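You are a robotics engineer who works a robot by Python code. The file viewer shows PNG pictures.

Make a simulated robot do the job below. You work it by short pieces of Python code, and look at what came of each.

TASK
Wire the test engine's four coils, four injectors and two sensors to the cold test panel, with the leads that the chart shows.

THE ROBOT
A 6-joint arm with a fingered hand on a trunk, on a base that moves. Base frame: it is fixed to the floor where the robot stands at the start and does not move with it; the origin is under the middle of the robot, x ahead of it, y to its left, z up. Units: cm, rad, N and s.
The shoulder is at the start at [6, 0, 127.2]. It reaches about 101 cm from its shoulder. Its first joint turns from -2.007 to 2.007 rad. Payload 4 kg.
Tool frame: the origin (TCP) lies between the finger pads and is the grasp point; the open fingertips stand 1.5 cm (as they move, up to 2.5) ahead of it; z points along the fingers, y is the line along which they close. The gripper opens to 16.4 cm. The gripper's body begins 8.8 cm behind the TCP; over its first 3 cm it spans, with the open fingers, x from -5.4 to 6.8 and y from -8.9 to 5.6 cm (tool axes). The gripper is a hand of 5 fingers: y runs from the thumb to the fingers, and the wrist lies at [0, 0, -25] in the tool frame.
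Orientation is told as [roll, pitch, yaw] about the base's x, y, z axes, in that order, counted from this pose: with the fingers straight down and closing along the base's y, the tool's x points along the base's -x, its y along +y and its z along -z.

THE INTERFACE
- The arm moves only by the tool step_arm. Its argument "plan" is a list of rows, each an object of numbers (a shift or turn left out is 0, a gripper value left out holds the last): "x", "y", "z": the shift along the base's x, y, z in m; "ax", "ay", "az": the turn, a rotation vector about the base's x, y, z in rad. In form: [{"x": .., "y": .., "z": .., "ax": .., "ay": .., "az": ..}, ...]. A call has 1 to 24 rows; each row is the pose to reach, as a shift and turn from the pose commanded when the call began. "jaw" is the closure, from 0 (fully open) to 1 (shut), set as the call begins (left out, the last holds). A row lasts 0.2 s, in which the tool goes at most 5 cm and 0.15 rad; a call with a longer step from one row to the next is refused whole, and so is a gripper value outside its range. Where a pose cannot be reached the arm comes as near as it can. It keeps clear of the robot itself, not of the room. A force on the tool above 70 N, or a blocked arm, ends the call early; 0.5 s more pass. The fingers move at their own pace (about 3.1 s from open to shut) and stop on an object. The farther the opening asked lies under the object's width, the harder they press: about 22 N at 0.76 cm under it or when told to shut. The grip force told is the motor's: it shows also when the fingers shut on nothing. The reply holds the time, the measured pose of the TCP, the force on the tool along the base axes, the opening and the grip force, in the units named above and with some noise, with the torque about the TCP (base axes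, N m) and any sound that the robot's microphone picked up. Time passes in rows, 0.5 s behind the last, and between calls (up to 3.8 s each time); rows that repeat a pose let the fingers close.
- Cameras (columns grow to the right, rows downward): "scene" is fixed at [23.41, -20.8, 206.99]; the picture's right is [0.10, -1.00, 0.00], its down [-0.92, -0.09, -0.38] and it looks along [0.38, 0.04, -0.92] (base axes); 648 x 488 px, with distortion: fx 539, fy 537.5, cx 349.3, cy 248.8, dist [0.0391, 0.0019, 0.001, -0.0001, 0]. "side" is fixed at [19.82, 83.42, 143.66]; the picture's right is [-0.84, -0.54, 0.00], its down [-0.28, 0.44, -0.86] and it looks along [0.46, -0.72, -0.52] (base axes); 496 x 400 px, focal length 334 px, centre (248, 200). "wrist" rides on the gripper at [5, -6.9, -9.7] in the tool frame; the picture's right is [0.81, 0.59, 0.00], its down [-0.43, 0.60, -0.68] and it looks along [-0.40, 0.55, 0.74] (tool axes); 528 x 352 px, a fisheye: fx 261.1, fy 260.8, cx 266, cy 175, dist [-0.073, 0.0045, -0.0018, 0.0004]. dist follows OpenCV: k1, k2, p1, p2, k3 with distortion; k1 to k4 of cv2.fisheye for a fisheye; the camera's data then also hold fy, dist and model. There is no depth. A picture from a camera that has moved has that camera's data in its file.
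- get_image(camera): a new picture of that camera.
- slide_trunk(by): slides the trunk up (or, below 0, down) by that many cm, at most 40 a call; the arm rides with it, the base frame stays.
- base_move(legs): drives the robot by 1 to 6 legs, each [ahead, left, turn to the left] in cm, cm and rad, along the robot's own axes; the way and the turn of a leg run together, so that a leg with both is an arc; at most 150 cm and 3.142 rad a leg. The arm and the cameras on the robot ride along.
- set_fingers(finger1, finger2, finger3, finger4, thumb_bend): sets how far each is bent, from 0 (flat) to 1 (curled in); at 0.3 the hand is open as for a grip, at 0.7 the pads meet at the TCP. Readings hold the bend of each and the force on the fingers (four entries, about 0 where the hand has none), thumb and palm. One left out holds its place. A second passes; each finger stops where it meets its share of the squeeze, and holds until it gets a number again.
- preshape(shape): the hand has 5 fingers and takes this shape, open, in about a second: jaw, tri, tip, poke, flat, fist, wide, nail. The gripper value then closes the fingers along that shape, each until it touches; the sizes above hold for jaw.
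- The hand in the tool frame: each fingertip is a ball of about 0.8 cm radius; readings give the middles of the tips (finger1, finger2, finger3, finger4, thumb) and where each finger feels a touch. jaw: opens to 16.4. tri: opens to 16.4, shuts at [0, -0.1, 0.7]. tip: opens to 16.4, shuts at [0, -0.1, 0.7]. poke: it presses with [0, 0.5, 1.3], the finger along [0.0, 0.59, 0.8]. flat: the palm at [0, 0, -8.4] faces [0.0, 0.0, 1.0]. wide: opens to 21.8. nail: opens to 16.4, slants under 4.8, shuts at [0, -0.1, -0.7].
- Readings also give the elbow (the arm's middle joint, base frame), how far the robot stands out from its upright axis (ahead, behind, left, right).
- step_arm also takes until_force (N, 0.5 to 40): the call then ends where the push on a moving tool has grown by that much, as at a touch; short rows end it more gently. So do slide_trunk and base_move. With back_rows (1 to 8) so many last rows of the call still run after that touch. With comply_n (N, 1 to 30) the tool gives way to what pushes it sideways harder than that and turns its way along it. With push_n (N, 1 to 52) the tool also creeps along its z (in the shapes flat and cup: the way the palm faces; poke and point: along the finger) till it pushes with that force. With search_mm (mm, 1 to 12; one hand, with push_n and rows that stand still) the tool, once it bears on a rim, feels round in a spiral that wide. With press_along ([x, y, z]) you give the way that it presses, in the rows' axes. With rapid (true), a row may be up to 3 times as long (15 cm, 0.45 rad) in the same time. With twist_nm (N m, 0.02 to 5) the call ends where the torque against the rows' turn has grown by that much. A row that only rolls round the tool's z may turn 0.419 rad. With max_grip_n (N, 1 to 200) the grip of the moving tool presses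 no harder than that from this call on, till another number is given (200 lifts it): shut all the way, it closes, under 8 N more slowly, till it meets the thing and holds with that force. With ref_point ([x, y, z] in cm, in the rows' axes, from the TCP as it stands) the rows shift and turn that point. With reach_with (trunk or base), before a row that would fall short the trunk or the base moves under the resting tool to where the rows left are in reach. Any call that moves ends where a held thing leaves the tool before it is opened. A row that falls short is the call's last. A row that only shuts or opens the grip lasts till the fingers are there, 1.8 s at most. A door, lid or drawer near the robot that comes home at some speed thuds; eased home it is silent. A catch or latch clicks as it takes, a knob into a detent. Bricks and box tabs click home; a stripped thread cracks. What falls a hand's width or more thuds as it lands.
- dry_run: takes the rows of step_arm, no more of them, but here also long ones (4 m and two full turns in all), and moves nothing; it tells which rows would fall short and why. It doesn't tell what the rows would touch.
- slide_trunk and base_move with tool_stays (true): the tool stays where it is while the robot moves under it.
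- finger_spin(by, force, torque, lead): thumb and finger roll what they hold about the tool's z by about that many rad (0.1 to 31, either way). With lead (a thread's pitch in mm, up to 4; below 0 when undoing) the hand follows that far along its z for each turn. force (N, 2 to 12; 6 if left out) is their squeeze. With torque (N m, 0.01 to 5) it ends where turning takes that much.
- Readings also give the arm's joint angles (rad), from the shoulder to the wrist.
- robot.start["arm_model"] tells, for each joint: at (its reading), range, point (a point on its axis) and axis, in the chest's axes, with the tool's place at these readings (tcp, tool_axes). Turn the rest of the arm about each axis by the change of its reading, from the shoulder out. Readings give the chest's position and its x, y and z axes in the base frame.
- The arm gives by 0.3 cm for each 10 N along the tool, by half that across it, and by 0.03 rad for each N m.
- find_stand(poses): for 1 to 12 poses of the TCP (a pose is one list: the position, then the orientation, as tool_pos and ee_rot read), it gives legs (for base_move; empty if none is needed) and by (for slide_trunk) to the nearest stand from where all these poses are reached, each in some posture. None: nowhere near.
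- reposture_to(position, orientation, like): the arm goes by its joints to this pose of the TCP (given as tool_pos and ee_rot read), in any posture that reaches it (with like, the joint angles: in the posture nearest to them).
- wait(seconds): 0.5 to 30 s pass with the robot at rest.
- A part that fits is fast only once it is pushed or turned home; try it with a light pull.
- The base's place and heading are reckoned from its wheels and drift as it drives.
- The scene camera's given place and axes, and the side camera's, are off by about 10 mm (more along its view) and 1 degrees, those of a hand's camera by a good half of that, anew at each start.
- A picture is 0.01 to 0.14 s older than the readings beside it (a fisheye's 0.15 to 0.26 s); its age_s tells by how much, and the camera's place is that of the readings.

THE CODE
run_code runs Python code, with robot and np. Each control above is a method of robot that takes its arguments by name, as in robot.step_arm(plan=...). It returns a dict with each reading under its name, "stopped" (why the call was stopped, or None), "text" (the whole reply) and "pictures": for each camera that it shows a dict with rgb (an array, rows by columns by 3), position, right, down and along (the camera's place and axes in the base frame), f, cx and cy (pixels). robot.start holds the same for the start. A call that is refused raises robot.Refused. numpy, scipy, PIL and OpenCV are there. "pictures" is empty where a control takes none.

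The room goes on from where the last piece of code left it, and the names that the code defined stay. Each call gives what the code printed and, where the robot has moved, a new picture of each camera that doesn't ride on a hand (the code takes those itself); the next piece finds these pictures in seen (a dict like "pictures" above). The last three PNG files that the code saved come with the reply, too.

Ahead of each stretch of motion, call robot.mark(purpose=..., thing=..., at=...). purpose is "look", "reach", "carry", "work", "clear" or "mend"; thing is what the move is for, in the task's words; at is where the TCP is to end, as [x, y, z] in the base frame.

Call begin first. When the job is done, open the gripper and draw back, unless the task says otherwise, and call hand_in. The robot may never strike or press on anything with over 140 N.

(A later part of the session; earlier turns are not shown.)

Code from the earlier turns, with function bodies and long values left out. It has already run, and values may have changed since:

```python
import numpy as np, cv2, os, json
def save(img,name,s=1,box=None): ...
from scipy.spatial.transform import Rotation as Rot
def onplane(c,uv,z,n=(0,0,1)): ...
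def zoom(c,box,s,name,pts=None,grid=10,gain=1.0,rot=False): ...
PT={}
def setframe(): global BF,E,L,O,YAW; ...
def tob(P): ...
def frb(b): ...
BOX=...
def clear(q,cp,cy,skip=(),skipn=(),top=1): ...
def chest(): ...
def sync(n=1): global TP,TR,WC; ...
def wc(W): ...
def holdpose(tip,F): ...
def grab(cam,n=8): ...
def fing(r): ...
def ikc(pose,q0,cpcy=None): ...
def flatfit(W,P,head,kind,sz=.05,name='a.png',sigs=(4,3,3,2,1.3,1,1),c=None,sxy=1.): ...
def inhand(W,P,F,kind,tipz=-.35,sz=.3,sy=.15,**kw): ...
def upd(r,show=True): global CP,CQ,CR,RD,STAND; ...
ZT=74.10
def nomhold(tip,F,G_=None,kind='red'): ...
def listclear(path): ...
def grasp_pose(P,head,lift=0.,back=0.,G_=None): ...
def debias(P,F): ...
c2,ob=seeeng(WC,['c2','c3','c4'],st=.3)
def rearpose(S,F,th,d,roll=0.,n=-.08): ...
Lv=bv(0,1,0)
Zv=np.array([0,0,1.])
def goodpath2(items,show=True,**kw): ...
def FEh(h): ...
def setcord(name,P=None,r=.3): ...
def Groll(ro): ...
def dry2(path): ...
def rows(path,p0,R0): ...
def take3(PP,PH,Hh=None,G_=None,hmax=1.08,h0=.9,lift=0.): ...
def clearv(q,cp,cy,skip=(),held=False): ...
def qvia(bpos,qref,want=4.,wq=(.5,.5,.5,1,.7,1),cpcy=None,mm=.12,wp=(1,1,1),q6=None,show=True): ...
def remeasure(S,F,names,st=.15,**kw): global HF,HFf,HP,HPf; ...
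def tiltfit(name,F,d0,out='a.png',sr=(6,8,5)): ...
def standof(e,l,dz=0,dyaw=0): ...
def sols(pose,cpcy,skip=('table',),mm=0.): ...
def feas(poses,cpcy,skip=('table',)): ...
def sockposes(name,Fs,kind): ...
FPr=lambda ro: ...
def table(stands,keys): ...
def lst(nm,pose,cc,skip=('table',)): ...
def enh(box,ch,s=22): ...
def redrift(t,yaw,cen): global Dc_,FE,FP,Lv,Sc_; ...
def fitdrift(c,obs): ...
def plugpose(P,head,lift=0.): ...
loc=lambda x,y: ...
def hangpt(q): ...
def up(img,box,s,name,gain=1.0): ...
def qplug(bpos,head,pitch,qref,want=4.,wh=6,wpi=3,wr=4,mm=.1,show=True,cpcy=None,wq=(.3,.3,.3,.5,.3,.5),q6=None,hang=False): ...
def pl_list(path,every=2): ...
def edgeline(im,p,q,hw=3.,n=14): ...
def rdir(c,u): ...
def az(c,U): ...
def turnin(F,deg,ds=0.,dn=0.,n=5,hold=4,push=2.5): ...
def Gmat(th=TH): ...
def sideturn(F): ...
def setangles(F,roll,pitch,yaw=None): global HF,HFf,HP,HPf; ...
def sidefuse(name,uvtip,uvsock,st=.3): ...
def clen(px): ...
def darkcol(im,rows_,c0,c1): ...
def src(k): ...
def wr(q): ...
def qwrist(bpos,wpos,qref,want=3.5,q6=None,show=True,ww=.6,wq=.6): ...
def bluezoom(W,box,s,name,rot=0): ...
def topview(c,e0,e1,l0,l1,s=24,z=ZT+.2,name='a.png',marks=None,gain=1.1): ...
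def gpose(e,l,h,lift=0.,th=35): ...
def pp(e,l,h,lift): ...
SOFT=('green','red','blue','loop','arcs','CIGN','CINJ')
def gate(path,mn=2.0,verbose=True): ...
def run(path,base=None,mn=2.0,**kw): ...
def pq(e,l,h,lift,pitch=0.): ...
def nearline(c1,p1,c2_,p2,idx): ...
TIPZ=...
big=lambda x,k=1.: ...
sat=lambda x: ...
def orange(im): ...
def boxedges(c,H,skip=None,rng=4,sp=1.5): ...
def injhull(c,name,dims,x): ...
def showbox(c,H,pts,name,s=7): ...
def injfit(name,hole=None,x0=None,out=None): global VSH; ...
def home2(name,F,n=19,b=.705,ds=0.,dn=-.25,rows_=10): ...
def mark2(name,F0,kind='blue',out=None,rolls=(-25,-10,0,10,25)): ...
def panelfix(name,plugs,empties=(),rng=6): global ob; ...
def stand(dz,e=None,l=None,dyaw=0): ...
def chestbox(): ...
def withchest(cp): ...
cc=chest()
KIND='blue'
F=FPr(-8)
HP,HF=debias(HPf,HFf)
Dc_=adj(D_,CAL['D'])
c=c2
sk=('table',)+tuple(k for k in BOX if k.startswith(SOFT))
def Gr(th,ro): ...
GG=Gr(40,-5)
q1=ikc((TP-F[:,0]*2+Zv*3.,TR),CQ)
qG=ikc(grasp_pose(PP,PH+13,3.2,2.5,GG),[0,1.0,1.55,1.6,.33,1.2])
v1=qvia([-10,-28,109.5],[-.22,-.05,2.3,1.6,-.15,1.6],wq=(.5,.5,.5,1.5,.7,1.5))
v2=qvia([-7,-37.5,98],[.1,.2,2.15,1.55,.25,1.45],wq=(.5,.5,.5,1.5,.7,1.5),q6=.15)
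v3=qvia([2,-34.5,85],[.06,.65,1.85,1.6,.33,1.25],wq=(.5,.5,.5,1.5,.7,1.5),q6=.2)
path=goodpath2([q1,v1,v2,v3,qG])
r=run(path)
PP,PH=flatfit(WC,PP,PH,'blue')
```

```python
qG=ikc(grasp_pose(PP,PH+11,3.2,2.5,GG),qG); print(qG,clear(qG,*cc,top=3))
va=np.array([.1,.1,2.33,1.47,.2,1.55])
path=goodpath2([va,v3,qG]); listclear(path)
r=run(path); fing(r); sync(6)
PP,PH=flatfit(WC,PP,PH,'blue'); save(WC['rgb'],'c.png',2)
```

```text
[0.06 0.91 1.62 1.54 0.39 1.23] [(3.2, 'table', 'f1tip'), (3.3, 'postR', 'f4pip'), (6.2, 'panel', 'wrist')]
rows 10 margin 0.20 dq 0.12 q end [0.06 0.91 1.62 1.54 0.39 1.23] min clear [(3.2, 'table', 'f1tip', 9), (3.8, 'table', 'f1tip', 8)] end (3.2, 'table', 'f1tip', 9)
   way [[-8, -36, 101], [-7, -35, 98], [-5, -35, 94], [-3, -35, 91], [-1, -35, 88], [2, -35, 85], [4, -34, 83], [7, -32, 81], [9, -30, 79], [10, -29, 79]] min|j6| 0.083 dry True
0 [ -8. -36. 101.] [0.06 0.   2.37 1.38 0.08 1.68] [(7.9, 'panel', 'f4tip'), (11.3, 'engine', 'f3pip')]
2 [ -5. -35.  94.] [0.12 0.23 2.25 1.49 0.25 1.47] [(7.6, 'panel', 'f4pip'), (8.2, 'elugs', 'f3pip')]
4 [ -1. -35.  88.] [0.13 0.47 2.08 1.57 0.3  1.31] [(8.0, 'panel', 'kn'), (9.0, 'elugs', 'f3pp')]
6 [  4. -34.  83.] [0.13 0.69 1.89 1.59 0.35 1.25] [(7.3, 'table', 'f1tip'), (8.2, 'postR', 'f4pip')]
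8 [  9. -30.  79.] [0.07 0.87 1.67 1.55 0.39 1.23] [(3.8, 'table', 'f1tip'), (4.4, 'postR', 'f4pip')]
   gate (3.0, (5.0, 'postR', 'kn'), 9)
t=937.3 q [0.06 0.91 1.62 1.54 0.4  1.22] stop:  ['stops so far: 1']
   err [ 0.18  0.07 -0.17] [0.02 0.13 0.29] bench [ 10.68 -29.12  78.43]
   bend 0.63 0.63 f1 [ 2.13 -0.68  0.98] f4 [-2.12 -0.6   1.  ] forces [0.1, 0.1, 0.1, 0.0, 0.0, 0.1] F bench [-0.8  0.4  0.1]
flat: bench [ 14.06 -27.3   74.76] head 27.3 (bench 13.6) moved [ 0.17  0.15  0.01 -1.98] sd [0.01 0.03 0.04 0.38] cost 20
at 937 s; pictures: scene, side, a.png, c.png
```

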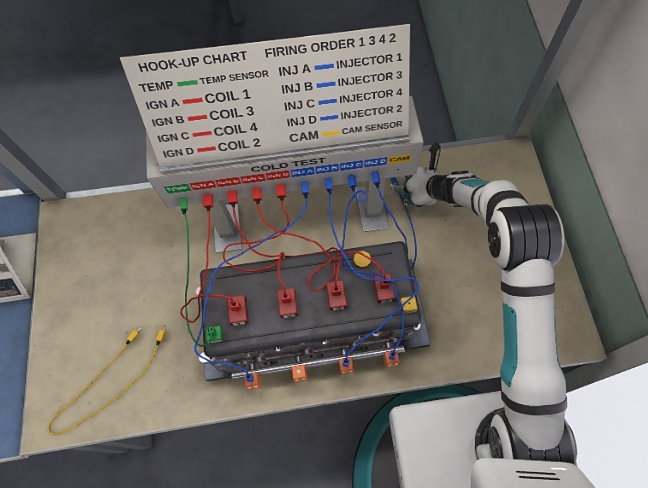

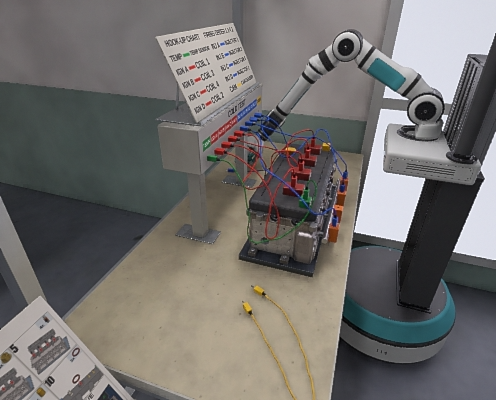

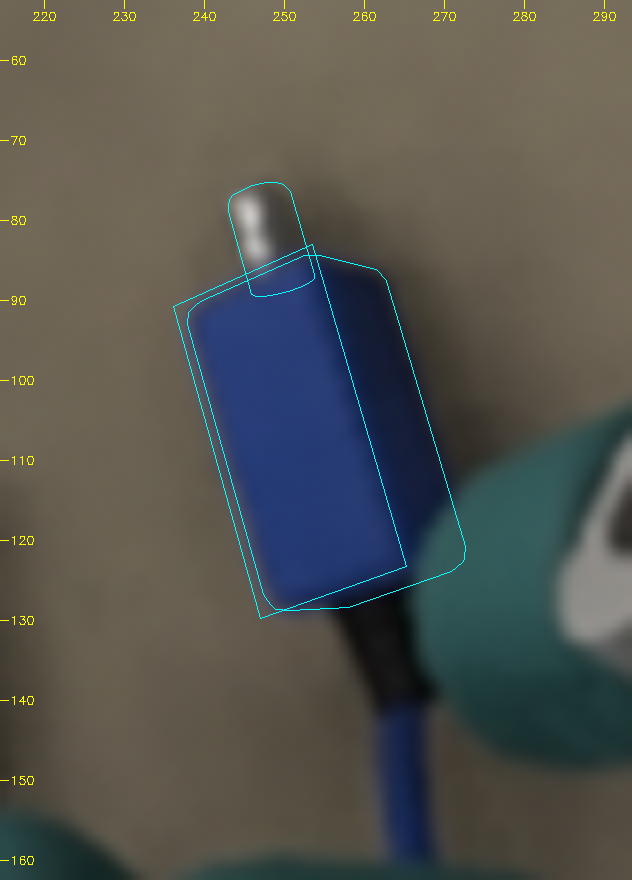

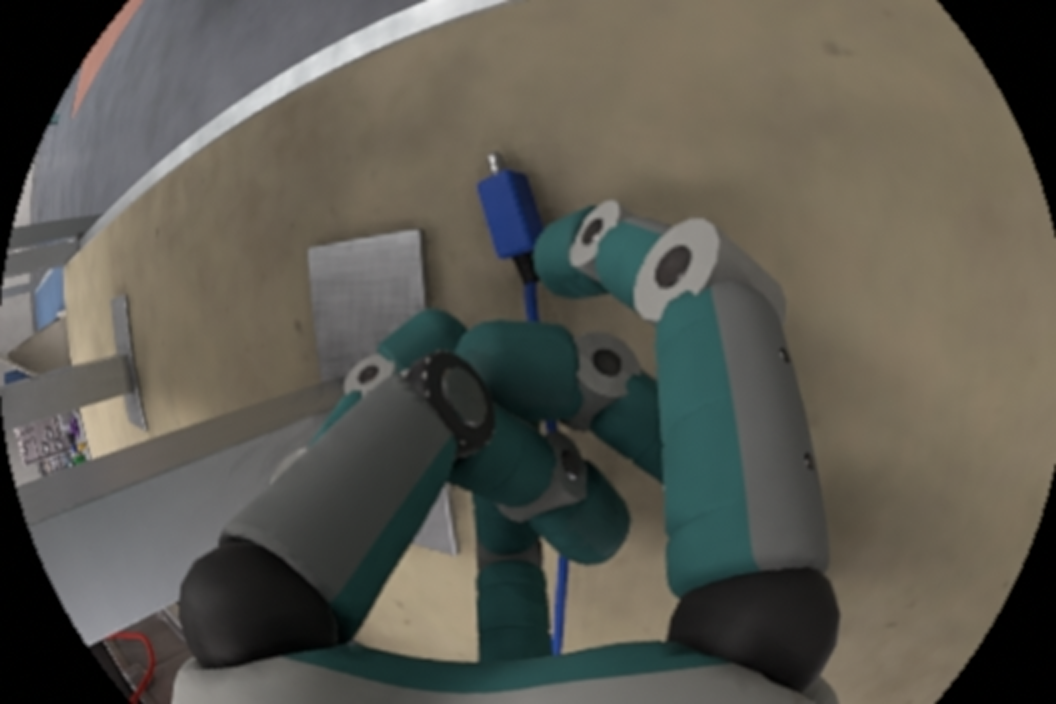

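```python
c=wc(WC); print([tob(onplane(c,np.array(u,float),ZT+.5)).round(1) for u in ((210,116),(154.5,123),(228,277))])
BOX['footR']=([0,-23.4,74.1],[13.6,-16.3,74.8])
GG=Gr(40,-3); Hh=PH+11
q=ikc(grasp_pose(PP,Hh,0,0,GG),CQ); print(q,clear(q,*cc,skip=('table',),top=4))
PP,PH=take3(PP,PH,Hh,G_=GG); save(WC['rgb'],'c.png',2)
```

```text
[array([ 13.9, -23.3,  74.6]), array([ 14.1, -16.6,  74.6]), array([  0.4, -23.3,  74.6])]
[0.02 1.01 1.53 1.64 0.33 1.16] [(1.2, 'footR', 'f4tip'), (1.9, 'postR', 'f4pip'), (5.5, 'panel', 'wrist'), (9.2, 'elugs', 'wrist')]
   gate (1.3, (3.3, 'postR', 'kn'), 5)
t=938.8 q [0.01 0.99 1.54 1.66 0.32 1.15] stop:  ['stops so far: 1']
   err [-0.07 -0.19  0.2 ] [-0.23 -0.14 -0.03] bench [ 12.79 -28.03  75.6 ]
   bend 0.63 0.63 f1 [ 2.13 -0.68  0.98] f4 [-2.12 -0.6   1.  ] forces [0.0, 0.0, 0.0, 0.1, 0.0, 0.0] F bench [ 0.  -0.3 -0.2]
flat: bench [ 14.06 -27.4   74.74] head 28.4 (bench 14.7) moved [ 0.02 -0.09 -0.01  1.13] sd [0.01 0.03 0.05 0.67] cost 21
   tips in plug frame [[0.11, 2.17, -0.44], [-0.67, -2.01, -0.58]] over bench [1.08 1.22]
t=939.5 q [0.01 1.   1.53 1.66 0.32 1.15] stop:  ['stops so far: 1']
   bend 0.63 0.63 f1 [ 2.13 -0.68  0.98] f4 [-2.12 -0.6   1.  ] forces [0.0, 0.1, 0.0, 0.1, 0.0, 0.1] F bench [-1.1  0.3  0.9]
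   bench [ 12.92 -27.64  75.32]
flat: bench [ 14.06 -27.17  74.74] head 28.3 (bench 14.7) moved [-0.06  0.22 -0.01 -0.05] sd [0.01 0.03 0.05 0.65] cost 21
t=940.5 q [0.01 1.   1.53 1.66 0.32 1.15] stop:  ['touch: [[0.64, -0.32, 0.5], -, -, [-0.7, -0.17, 0.43], -]', 'stops so far: 1']
   bend 0.68 0.69 f1 [ 1.3  -0.32  0.83] f4 [-1.31 -0.26  0.75] forces [5.8, 0.0, 0.0, 5.9, 0.0, 0.0] F bench [ 0.2 -0.3  0.7]
t=941.4 q [0.01 1.   1.53 1.66 0.32 1.15] stop:  ['touch: [[0.67, -0.39, 0.47], -, -, [-0.77, -0.12, 0.43], -]', 'stops so far: 1']
   bend 0.69 0.69 f1 [ 1.3  -0.32  0.83] f4 [-1.31 -0.19  0.67] forces [7.2, 0.0, 0.0, 7.2, 0.0, 0.0] F bench [0.6 0.3 1.5]
   tips over bench [0.85 1.01] TIPZ -0.28
in hand: shift [-0.05  0.09  0.25] roll,pitch,yaw [-4.9 -5.3  2.8] sd [0.02, 0.05, 0.07, 1.59, 1.32, 1.21] cost 31 co [-0.25, 0.0] tips [[-0.12, 1.24, -0.2], [-0.46, -1.35, -0.45]]
at 941 s; pictures: scene, side, a.png, c.png
```

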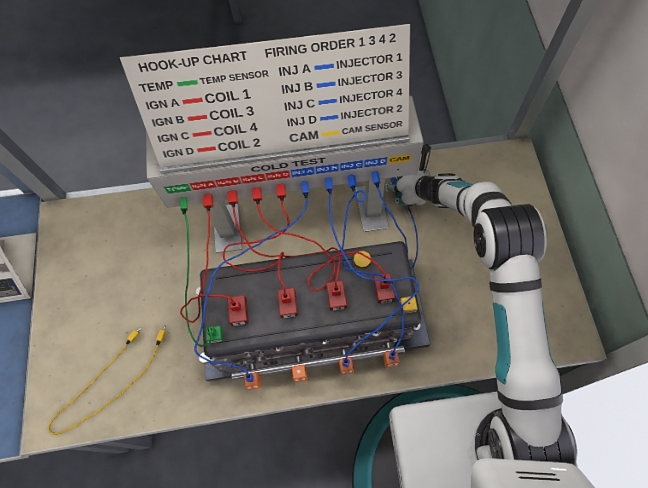

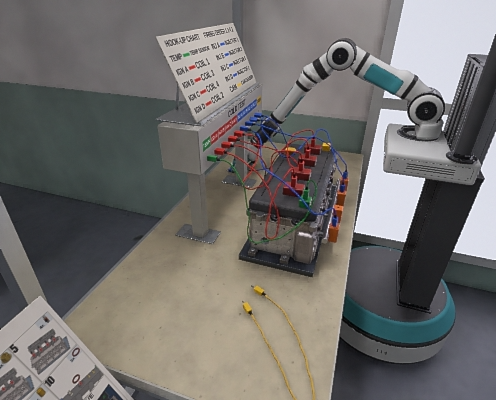

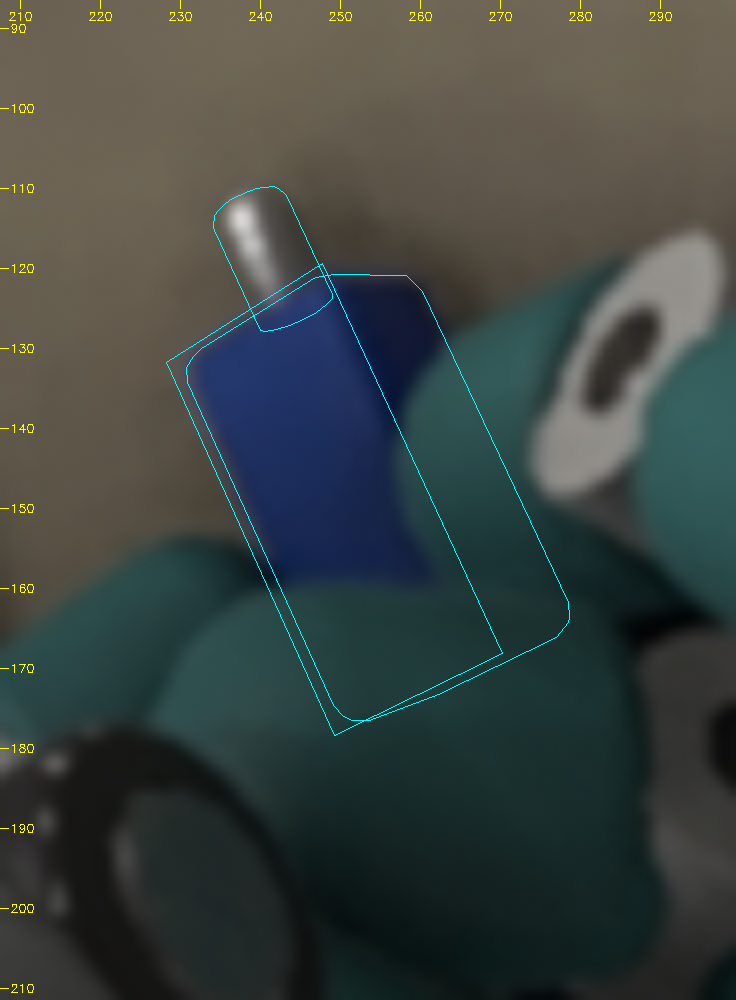

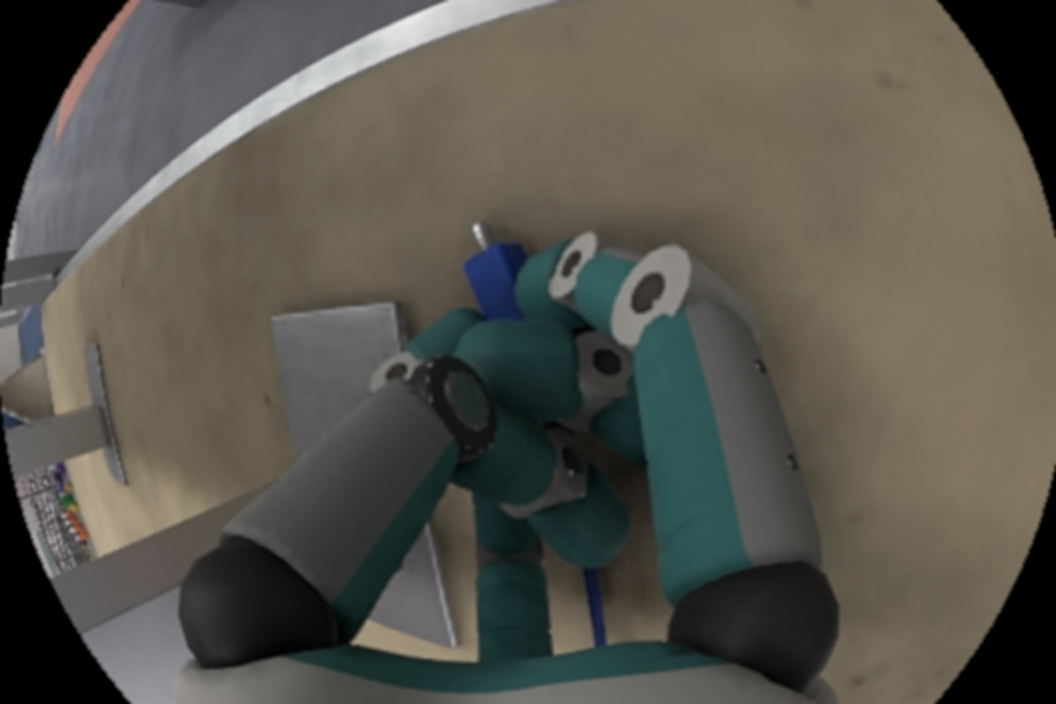

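```python
sk=('table',)+tuple(k for k in BOX if k.startswith(SOFT))
for dz in (0,20,35):
    c_=stand(dz); withchest(c_[0]); print('--- up',dz)
    for h in (0,-20):
        lst('i2 h%d'%h,holdpose(PT['i2'],FEh(h)),c_,sk); lst('  rear',rearpose(PT['i2'],FEh(h),60,4.05),c_,sk)
for dz in (0,-15):
    c_=standof(-62,12,dz); withchest(c_[0]); print('--- mid',dz)
    lst('yb',gpose(-20.2,37.9,-20),c_,sk); lst('ya',gpose(-19,45,-35),c_,sk)
    lst('CAM',nomhold(PT['CAM'],FPr(0),None,'yellow'),c_,sk); lst(' rear',rearpose(PT['CAM'],FPr(0),52,4.5),c_,sk)
    for h in (-150,-120,-90,-60,-30,0):
        lst('cam %d'%h,nomhold(PT['cam'],FEh(h),None,'yellow'),c_,sk)
chestbox()
```

```text
--- up 0
i2 h0      0.36 [-1.5   0.49  2.2  -1.18  0.97  2.51] cl 1.2 sum 1.3 | 0.36 [-1.5   0.49  2.2   1.96 -0.97 -0.63] cl 1.2 sum 1.3
  rear     0.32 [-1.32  0.28  2.25 -0.88  0.67  2.03] cl 3.1 sum 1.1 | 0.32 [-1.32  0.28  2.25  2.26 -0.67 -1.11] cl 3.1 sum 1.1
i2 h-20    0.26 [-1.47  0.6   1.98 -0.89  1.16  2.5 ] cl 1.2 sum 1.6 | 0.26 [-1.47  0.6   1.98  2.25 -1.16 -0.64] cl 1.2 sum 1.6
  rear     0.46 [-1.33  0.37  2.11 -0.71  0.86  2.19] cl 2.4 sum 1.5 | 0.43 [-1.33  0.37  2.11  2.43 -0.86 -0.95] cl 2.4 sum 1.5
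--- up 20
i2 h0      0.09 [-1.5   1.04  1.98 -1.42  0.88  2.92] cl 1.2 sum 1.5 | 0.45 [-1.5   1.04  1.98  1.72 -0.88 -0.22] cl 1.2 sum 1.5
  rear     0.25 [-1.32  0.82  2.13 -1.5   0.5   2.75] cl 3.1 sum 1.3 | 0.44 [-1.32  0.82  2.13  1.65 -0.5  -0.39] cl 3.1 sum 1.3
i2 h-20    0.24 [-1.47  1.1   1.77 -1.02  0.99  2.76] cl 1.2 sum 1.7 | 0.42 [-1.47  1.1   1.77  2.12 -0.99 -0.38] cl 1.2 sum 1.7
  rear     0.36 [-1.33  0.86  2.   -1.05  0.61  2.64] cl 2.4 sum 1.6 | 0.57 [-1.33  0.86  2.    2.09 -0.61 -0.5 ] cl 2.4 sum 1.6
--- up 35
i2 h0      -0.01 [-1.5   1.46  1.64 -1.49  0.87  3.02] cl 1.2 sum 1.5 | 0.45 [-1.5   1.46  1.64  1.65 -0.87 -0.13] cl 1.2 sum 1.5
  rear     0.63 [-1.32  1.25  1.86  1.37 -0.51 -0.07] cl 3.1 sum 1.3
i2 h-20    0.18 [-1.47  1.5   1.42 -1.06  0.96  2.83] cl 1.2 sum 1.8 | 0.45 [-1.47  1.5   1.42  2.09 -0.96 -0.31] cl 1.2 sum 1.8
  rear     0.13 [-1.33  1.27  1.73 -1.25  0.55  2.87] cl 2.4 sum 1.6 | 0.63 [-1.33  1.27  1.73  1.9  -0.55 -0.27] cl 2.4 sum 1.6
--- mid 0
yb         0.80 [-0.97  1.7   1.45 -1.84  0.61  0.02] cl 6.1 sum -1.8
ya         0.73 [-1.05  1.78  1.09 -1.13  0.68 -0.44] cl 4.6 sum -1.6 | 0.31 [-1.05  1.78  1.09  2.01 -0.68  2.7 ] cl 4.6 sum 4.7
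CAM        0.82 [0.75 0.97 1.75 1.69 0.41 0.78] cl 1.0 sum 2.5 | 0.65 [ 0.75  0.97  1.75 -1.45 -0.41 -2.36] cl 1.0 sum -3.8
 rear      0.66 [0.85 1.06 1.82 2.1  0.75 0.29] cl 0.6 sum 2.4 | 0.15 [ 0.85  1.06  1.82 -1.04 -0.75 -2.86] cl 0.6 sum -3.9
cam -150   0.16 [ 0.45  1.27  1.53 -0.82  1.17  2.84] cl -0.5 sum 2.0 | 0.24 [ 0.45  1.27  1.53  2.32 -1.17 -0.3 ] cl -0.5 sum 2.0
cam -120   -0.03 [ 0.36  1.18  1.87 -1.34  0.98  3.03] cl -0.4 sum 1.7 | 0.44 [ 0.36  1.18  1.87  1.8  -0.98 -0.11] cl -0.4 sum 1.7
cam -90    0.05 [ 0.39  1.17  2.15 -2.07  1.04 -2.95] cl -1.5 sum -5.0 | 0.38 [ 0.39  1.17  2.15  1.08 -1.04  0.19] cl -1.6 sum 1.3
cam -60    0.09 [ 0.69  1.21  2.31  0.3  -1.32  0.13] cl 1.2 sum 0.4 | -0.00 [ 0.69  1.21  2.31 -2.84  1.32 -3.01] cl 1.2 sum -5.8
cam -30    0.17 [ 1.15  1.2   2.28 -0.53 -1.24 -0.21] cl 0.2 sum -0.7 | 0.07 [1.15 1.2  2.28 2.61 1.24 2.93] cl 0.2 sum 5.5
cam 0      -0.02 [1.36 1.16 2.08 1.85 0.98 3.02] cl 2.3 sum 4.9 | 0.43 [ 1.36  1.16  2.08 -1.29 -0.98 -0.12] cl 2.3 sum -1.4
--- mid -15
yb         0.67 [-0.97  1.28  1.89 -1.85  0.62  0.04] cl 6.3 sum -1.8
ya         0.75 [-1.05  1.34  1.57 -1.17  0.67 -0.39] cl 11.5 sum -1.6 | 0.25 [-1.05  1.34  1.57  1.97 -0.67  2.75] cl 11.5 sum 4.7
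CAM        0.70 [0.75 0.63 1.87 1.18 0.44 1.34] cl 1.0 sum 2.5 | 0.70 [ 0.75  0.63  1.87 -1.96 -0.44 -1.8 ] cl 1.0 sum -3.8
 rear      0.57 [0.85 0.67 2.   1.87 0.67 0.58] cl 0.6 sum 2.5 | 0.44 [ 0.85  0.67  2.   -1.27 -0.67 -2.56] cl 0.6 sum -3.8
cam -150   0.15 [ 0.45  0.9   1.77 -0.79  1.27  2.74] cl -0.5 sum 1.9 | 0.15 [ 0.45  0.9   1.77  2.36 -1.27 -0.41] cl -0.5 sum 1.9
cam -120   0.17 [ 0.36  0.76  2.11 -1.23  1.03  2.83] cl -0.4 sum 1.6 | 0.39 [ 0.36  0.76  2.11  1.91 -1.03 -0.31] cl -0.4 sum 1.6
cam -90    0.14 [ 0.39  0.68  2.42  1.21 -0.94 -0.05] cl -1.5 sum 1.2
cam -60    
cam -30    -0.02 [ 1.15  0.66  2.58 -0.59 -1.04 -0.07] cl -3.6 sum -0.7
cam 0      -0.01 [ 1.36  0.69  2.34  1.71  0.94 -3.01] cl 2.3 sum -1.3 | 0.22 [ 1.36  0.69  2.34 -1.44 -0.94  0.13] cl 2.3 sum -1.3
at 941 s; pictures: none, as the robot has not moved
```

```python
v0=ikc((TP+Zv*2.5-E*1.-Lv*.8,TR),CQ)
v1=qplug([8,-33,81],22,0,[.1,.85,1.7,1.55,.38,1.2],q6=.25)
v2=qplug([3,-38,87],30,3,[.2,.55,1.95,1.45,.5,1.15],q6=.3)
path=goodpath2([v0,v1,v2]); pl_list(path); gate(path)
cp,cy=chest()
for dz in range(0,36,7):
    withchest(cp+Zv*dz); print(dz,clear(v2,cp+Zv*dz,cy,top=2))
chestbox()
```

```text
via [  8. -33.  81.] [0.13 0.81 1.74 1.56 0.42 1.17] (5.6, 'table', 'f1tip') head 22 pitch -0 roll -0 hang [  2.1 -35.4  80.3]
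   via [  3. -38.  87.] [0.28 0.65 1.88 1.4  0.61 1.1 ] (11.6, 'panel', 'kn') head 30 pitch 3 roll 0 hang [ -2.5 -41.1  86.2]
rows 6 margin 0.69 dq 0.09 q end [0.28 0.65 1.88 1.4  0.61 1.1 ] min clear [(2.0, 'table', 'f1tip', 0), (3.9, 'table', 'f1tip', 1)] end (11.6, 'panel', 'kn', 5)
   way [[12, -28, 77], [10, -31, 79], [8, -33, 81], [6, -35, 83], [4, -37, 86], [3, -38, 87]] min|j6| 0.326 dry True
0 [ 12. -28.  77.] [0.02 0.95 1.58 1.61 0.33 1.19] h 22 p -1 r 2 [(2.0, 'table', 'f1tip'), (2.4, 'postR', 'f4pip')]
2 [  8. -33.  81.] [0.13 0.81 1.74 1.55 0.42 1.17] h 22 p -0 r -0 [(5.6, 'table', 'f1tip'), (7.3, 'postR', 'f4pip')]
4 [  4. -37.  86.] [0.25 0.68 1.86 1.43 0.57 1.11] h 28 p 2 r -0 [(10.5, 'table', 'f1tip'), (11.1, 'panel', 'kn')]
5 [  3. -38.  87.] [0.28 0.65 1.88 1.4  0.61 1.1 ] h 30 p 3 r 0 [(11.6, 'panel', 'kn'), (11.7, 'table', 'f1tip')]
   gate (1.8, (3.8, 'postR', 'kn'), 0)
0 [(11.6, 'panel', 'kn'), (11.7, 'table', 'f1tip')]
7 [(7.8, 'panel', 'f4pip'), (12.8, 'postR', 'f4tip')]
14 [(7.0, 'panel', 'f4dip'), (12.8, 'postR', 'f4tip')]
21 [(7.0, 'panel', 'f4dip'), (10.2, 'ch1', 'f4pip')]
28 [(7.1, 'panel', 'f4dip'), (9.6, 'ch1', 'f4dip')]
35 [(9.6, 'panel', 'f4tip'), (9.8, 'ch1', 'f4tip')]
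at 941 s; pictures: scene, side
```

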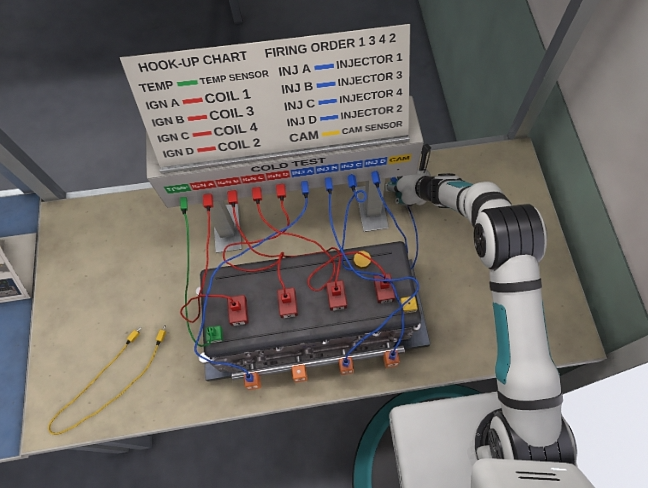

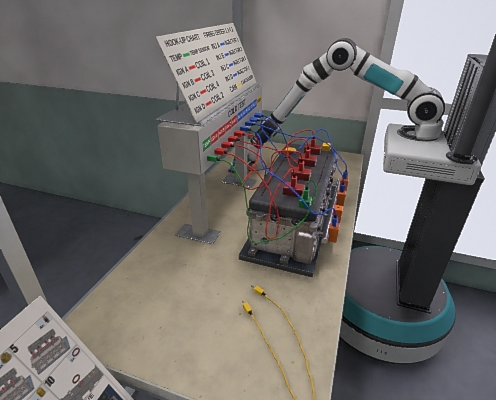

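```python
robot.mark(purpose='carry',thing='blue plug to injector 2',at=[float(x) for x in holdpose(PT['i2'],FEh(-15))[0]])
r=run(path); fing(r); sync(4); save(WC['rgb'],'c.png',2)
S_=grab('scene',4); zoom(S_,(340,150,500,330),6,'b.png')
```

```text
gate (1.8, (3.8, 'postR', 'kn'), 0)
t=943.7 q [0.28 0.65 1.87 1.41 0.61 1.09] stop:  ['touch: [[0.8, -0.21, 0.55], -, -, [-0.67, -0.14, 0.41], -]', 'stops so far: 1']
   err [ 0.25  0.19 -0.31] [ 0.16 -0.09 -0.17] bench [  3.29 -37.88  86.69]
   bend 0.69 0.69 f1 [ 1.31 -0.2   0.8 ] f4 [-1.22 -0.15  0.67] forces [7.1, 0.0, 0.0, 7.0, 0.1, 0.0] F bench [-0.8  0.1  0. ]
at 944 s; pictures: scene, side, c.png, b.png
```

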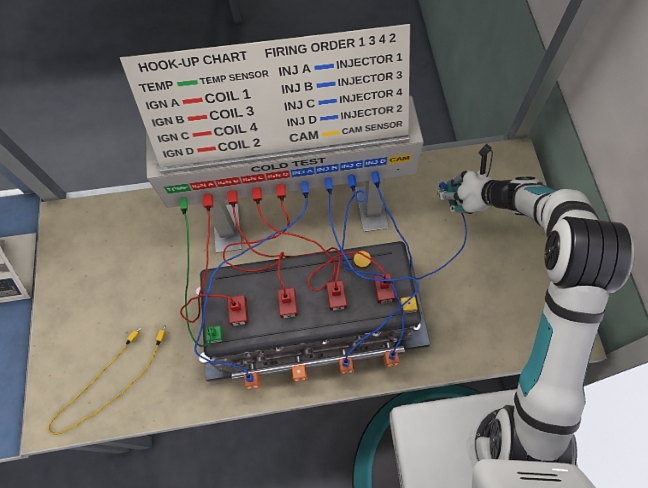

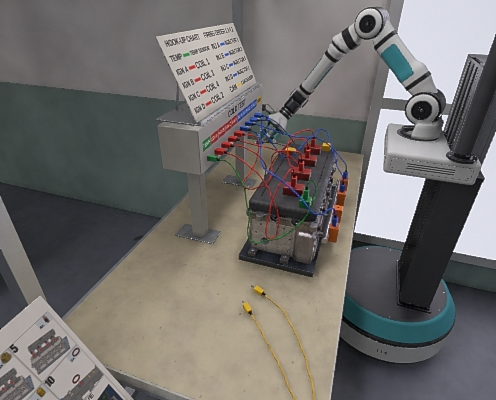

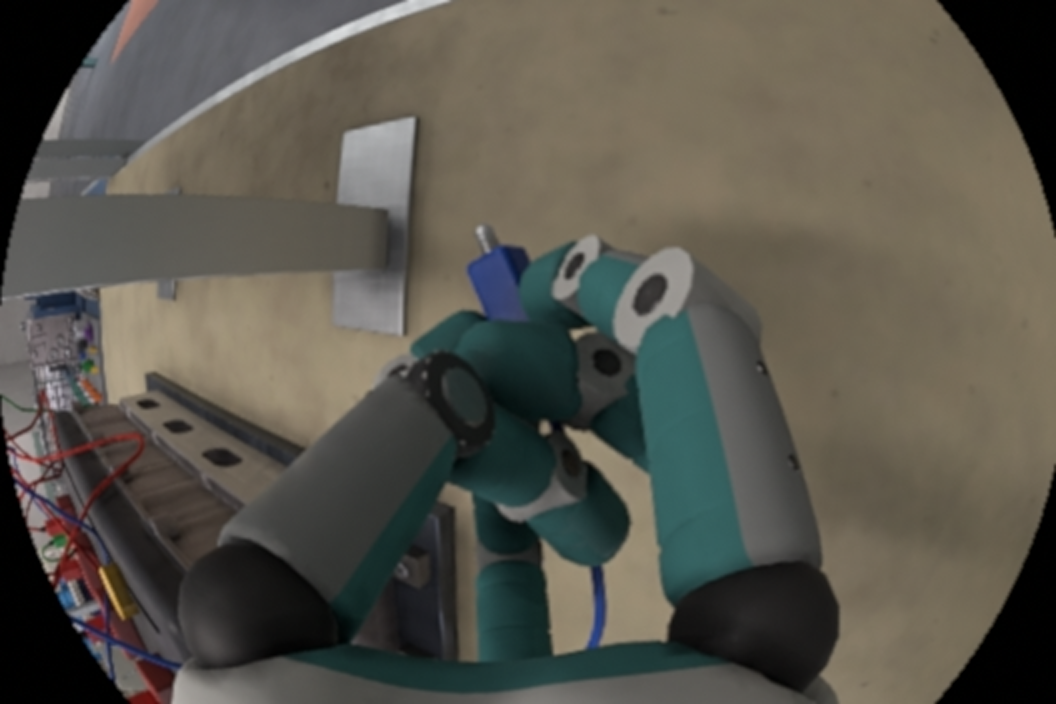

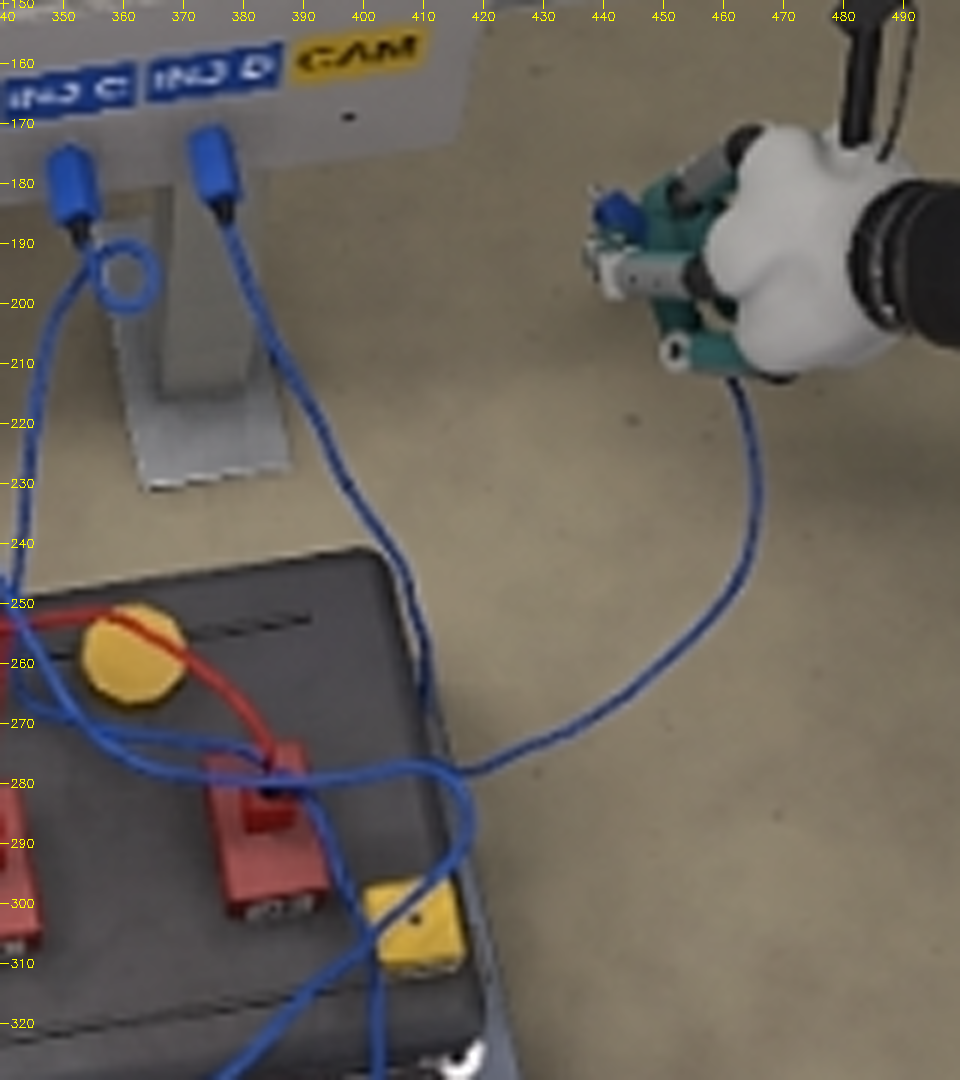

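```python
r=upd(robot.slide_trunk(by=35,until_force=4)); fing(r); chestbox(); cc=chest(); sync(6); print(tob(TP),tob(cc[0]))
HPf,HFf=inhand(WC,HP,HF,KIND,tipz=TIPZ,sz=.12,sr=(4,4,5))[:2]; HP,HF=debias(HPf,HFf)
save(WC['rgb'],'c.png',2)
```

```text
t=966.2 q [0.28 0.65 1.87 1.41 0.61 1.09] stop:  ['touch: [[0.65, -0.24, 0.48], -, -, [-0.75, -0.16, 0.37], -]', 'stops so far: 1']
   bend 0.69 0.69 f1 [ 1.31 -0.2   0.8 ] f4 [-1.22 -0.15  0.67] forces [7.0, 0.0, 0.0, 7.0, 0.0, 0.0] F bench [ 0.3 -0.3  0. ]
[  3.18 -37.94 121.63] [-65.37 -33.85 144.87]
in hand: shift [-0.14  0.07  0.34] roll,pitch,yaw [-5.5 -6.1  1.2] sd [0.03, 0.05, 0.08, 1.33, 1.99, 1.26] cost 39 co [-0.44, 0.0] tips [[-0.19, 1.27, -0.22], [-0.38, -1.23, -0.52]]
at 966 s; pictures: scene, side, c.png
```

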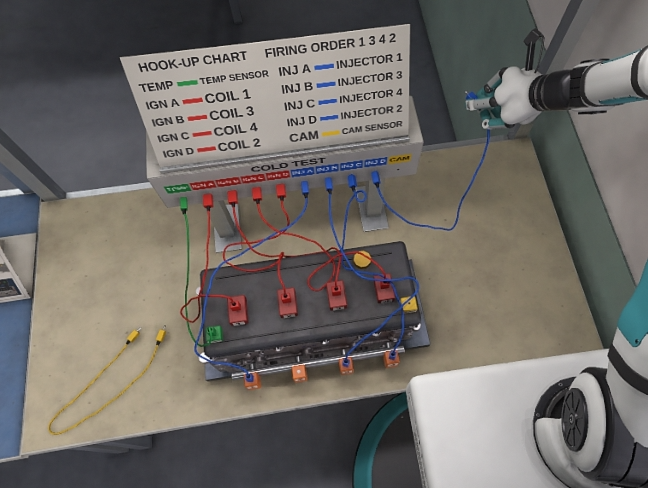

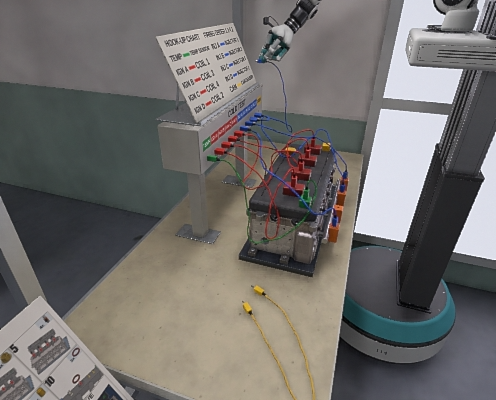

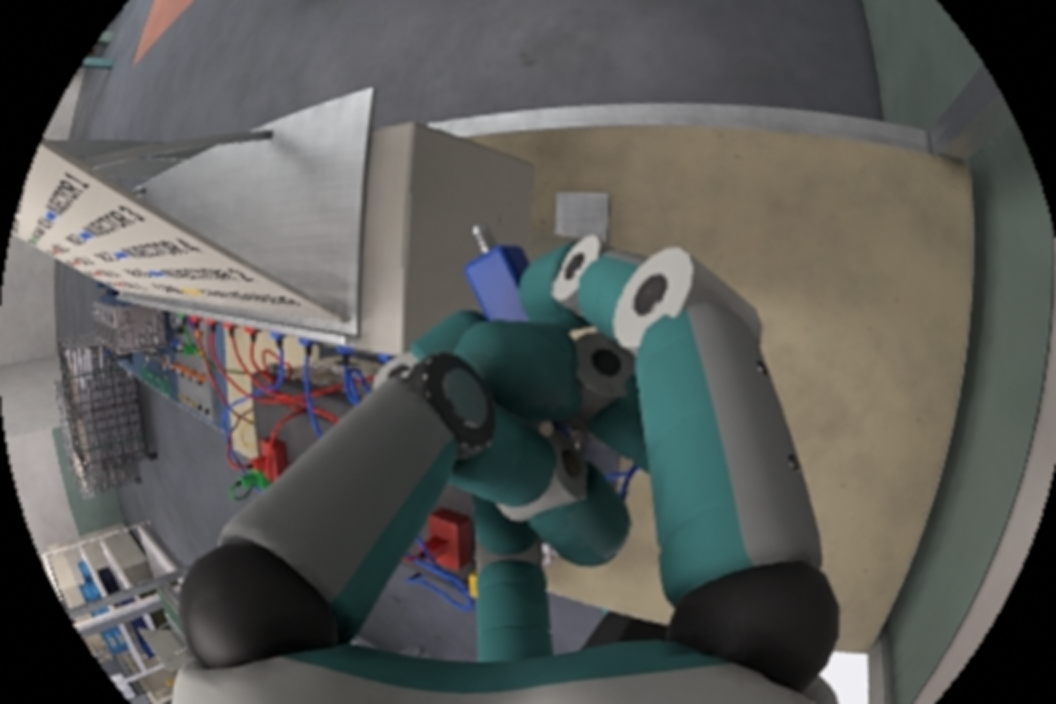

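```python
S=PT['i2']; F=FEh(-15); AD=np.array([-3.5,-18,105])
pre=holdpose(S+Zv*2.3,F); qP=ikc(pre,[-1.48,1.48,1.5,1.95,-.93,-.25]); print(qP,clear(qP,*cc,top=3))
W_=(.3,.3,.3,1.5,.5,1.5)
v1=qvia([-3,-31,137],[.1,.2,2.0,1.45,.35,1.2],wq=W_,q6=.2)
v2=qvia([-9,-12,143],[-.4,.1,2.0,1.55,-.2,1.1],wq=W_,q6=-.15)
v3=qvia([-20,3,134],[-.95,.45,2.1,1.7,-.5,.6],wq=W_,q6=-.3)
v4=qvia([-32,7,117],[-1.35,.95,2.0,1.85,-.8,0.],wq=W_,q6=-.3)
v5=ikc(holdpose(S+Zv*9-E*.7,F),qP)
path=goodpath2([v1,v2,v3,v4,v5,qP]); pl_list(path); gate(path)
print([round(np.linalg.norm(tob(p)-AD)) for p,_ in path])
```

```text
[-1.48  1.42  1.56  1.98 -0.91 -0.24] [(3.5, 'blue1~0', 'f1pip'), (3.5, 'i2', 'f1tip'), (3.6, 'Pi1', 'f1pip')]
   via [ -3. -31. 137.] [0.1  0.12 2.22 1.45 0.37 1.2 ] (9.9, 'ch3', 'f4tip') plug dir [0.85 0.48 0.2 ] from i1 75
   via [ -9. -12. 143.] [-0.51 -0.07  2.31  1.55 -0.19  1.1 ] (15.4, 'ch3', 'f1tip') plug dir [0.71 0.69 0.17] from i1 66
   via [-20.   3. 134.] [-1.    0.17  2.25  1.7  -0.53  0.6 ] (18.7, 'chest', 'wrist') plug dir [ 0.32  0.9  -0.3 ] from i1 49
   via [-32.   7. 117.] [-1.37  0.68  2.07  1.85 -0.86 -0.  ] (10.7, 'arcs', 'f4tip') plug dir [-0.01  0.42 -0.91] from i1 30
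rows 30 margin 0.26 dq 0.20 q end [-1.48  1.42  1.56  1.98 -0.91 -0.24] min clear [(3.5, 'blue1~0', 'f1pip', 29), (4.1, 'engine', 'f1tip', 28)] end (3.5, 'blue1~0', 'f1pip', 29)
   way [[3, -38, 124], [-2, -33, 135], [-5, -22, 141], [-10, -10, 143], [-16, -1, 138], [-21, 4, 133], [-26, 6, 127], [-30, 7, 120], [-35, 7, 110], [-38, 5, 97]] min|j6| 0.041 dry True
0 [  3. -38. 124.] [0.27 0.59 1.92 1.42 0.59 1.1 ] h 30 p 3 r 1 [(9.6, 'ch2', 'f4tip'), (9.8, 'ch1', 'f4tip')]
2 [ -0. -35. 132.] [0.21 0.33 2.09 1.43 0.51 1.16] h 27 p 4 r 5 [(8.7, 'ch2', 'f4tip'), (9.9, 'ch3', 'f4tip')]
4 [ -3. -30. 138.] [0.05 0.1  2.24 1.47 0.32 1.18] h 27 p 6 r 13 [(9.5, 'ch3', 'f1tip'), (11.1, 'ch2', 'f4tip')]
6 [ -5. -22. 141.] [-0.2  -0.01  2.29  1.57  0.07  1.09] h 30 p 6 r 23 [(10.6, 'ch3', 'f1tip'), (14.1, 'ch2', 'f1tip')]
8 [ -8. -14. 143.] [-0.45 -0.06  2.31  1.5  -0.15  1.15] h 35 p 6 r 32 [(14.4, 'ch3', 'f1tip'), (17.5, 'ch2', 'f4tip')]
10 [-12.  -6. 142.] [-0.68 -0.03  2.3   1.58 -0.32  1.01] h 46 p 1 r 40 [(17.5, 'ch3', 'f1tip'), (19.4, 'ch2', 'f1tip')]
12 [-16.  -1. 138.] [-0.84  0.06  2.28  1.64 -0.42  0.82] h 64 p -8 r 47 [(20.0, 'ch2', 'f1tip'), (20.0, 'ch3', 'f1tip')]
14 [-19.   2. 135.] [-0.97  0.15  2.25  1.68 -0.51  0.65] h 86 p -19 r 51 [(19.0, 'chest', 'wrist'), (21.6, 'ch2', 'f1tip')]
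16 [-23.   5. 131.] [-1.09  0.26  2.22  1.73 -0.61  0.48] h 110 p -36 r 50 [(17.5, 'chest', 'wrist'), (20.4, 'arcs', 'f4tip')]
18 [-26.   6. 127.] [-1.19  0.37  2.19  1.76 -0.7   0.32] h 130 p -58 r 45 [(16.6, 'chest', 'wrist'), (16.9, 'arcs', 'f4tip')]
20 [-29.   7. 123.] [-1.28  0.5   2.14  1.8  -0.79  0.16] h 145 p -75 r 36 [(13.6, 'arcs', 'f4tip'), (16.5, 'chest', 'wrist')]
22 [-32.   7. 117.] [-1.36  0.67  2.07  1.85 -0.85  0.01] h 156 p -85 r 25 [(10.8, 'arcs', 'f4tip'), (14.6, 'Pc2', 'f4tip')]
24 [-35.   7. 110.] [-1.44  0.89  1.95  1.93 -0.89 -0.14] h 162 p -89 r 12 [(9.6, 'arcs', 'f1tip'), (11.3, 'Pc2', 'f1tip')]
26 [-37.   6. 101.] [-1.49  1.13  1.8   2.   -0.92 -0.25] h 165 p -90 r 2 [(7.2, 'engine', 'f1tip'), (9.3, 'c2', 'f1tip')]
28 [-37.   5.  93.] [-1.48  1.36  1.61  1.99 -0.92 -0.25] h 165 p -90 r -0 [(4.1, 'engine', 'f1tip'), (4.2, 'blue1~0', 'f1pip')]
29 [-37.   5.  91.] [-1.48  1.42  1.56  1.98 -0.91 -0.24] h 165 p -90 r 0 [(3.5, 'blue1~0', 'f1pip'), (3.5, 'i2', 'f1tip')]
   gate (4.5, (6.5, 'Pi1', 'kn'), 29)
[28, 30, 32, 33, 35, 35, 36, 37, 38, 39, 39, 39, 39, 39, 39, 39, 40, 40, 40, 40, 40, 40, 40, 40, 40, 41, 41, 42, 43, 43]
at 966 s; pictures: scene, side
```

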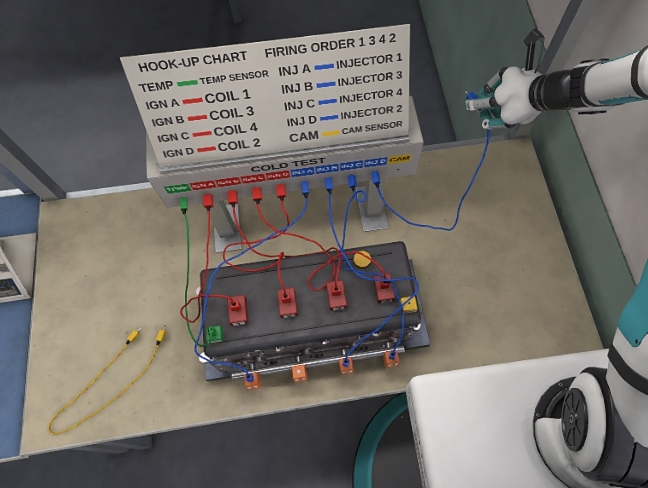

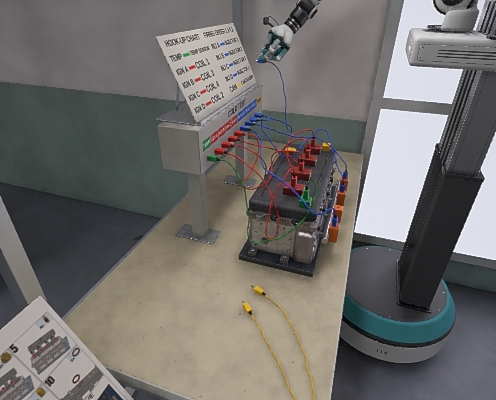

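```python
PATH=path
r=run(PATH[:24]); fing(r); sync(4); save(WC['rgb'],'c.png',2)
D_=grab('side',4); zoom(D_,(220,50,380,250),5,'b.png')
```

```text
gate (12.1, (14.1, 'ch2', 'kn'), 0)
t=971.5 q [-1.41  0.76  2.03  1.89 -0.88 -0.07] stop:  ['touch: [[0.66, -0.17, 0.52], -, -, [-0.68, -0.14, 0.45], -]', 'stops so far: 1']
   err [-0.46  0.06  0.08] [-0.16  0.06 -0.29] bench [-33.86   6.98 113.76]
   bend 0.69 0.69 f1 [ 1.31 -0.2   0.8 ] f4 [-1.11 -0.25  0.69] forces [7.0, 0.0, 0.1, 7.1, 0.0, 0.1] F bench [ 0.2  0.  -0.1]
at 972 s; pictures: scene, side, c.png, b.png
```

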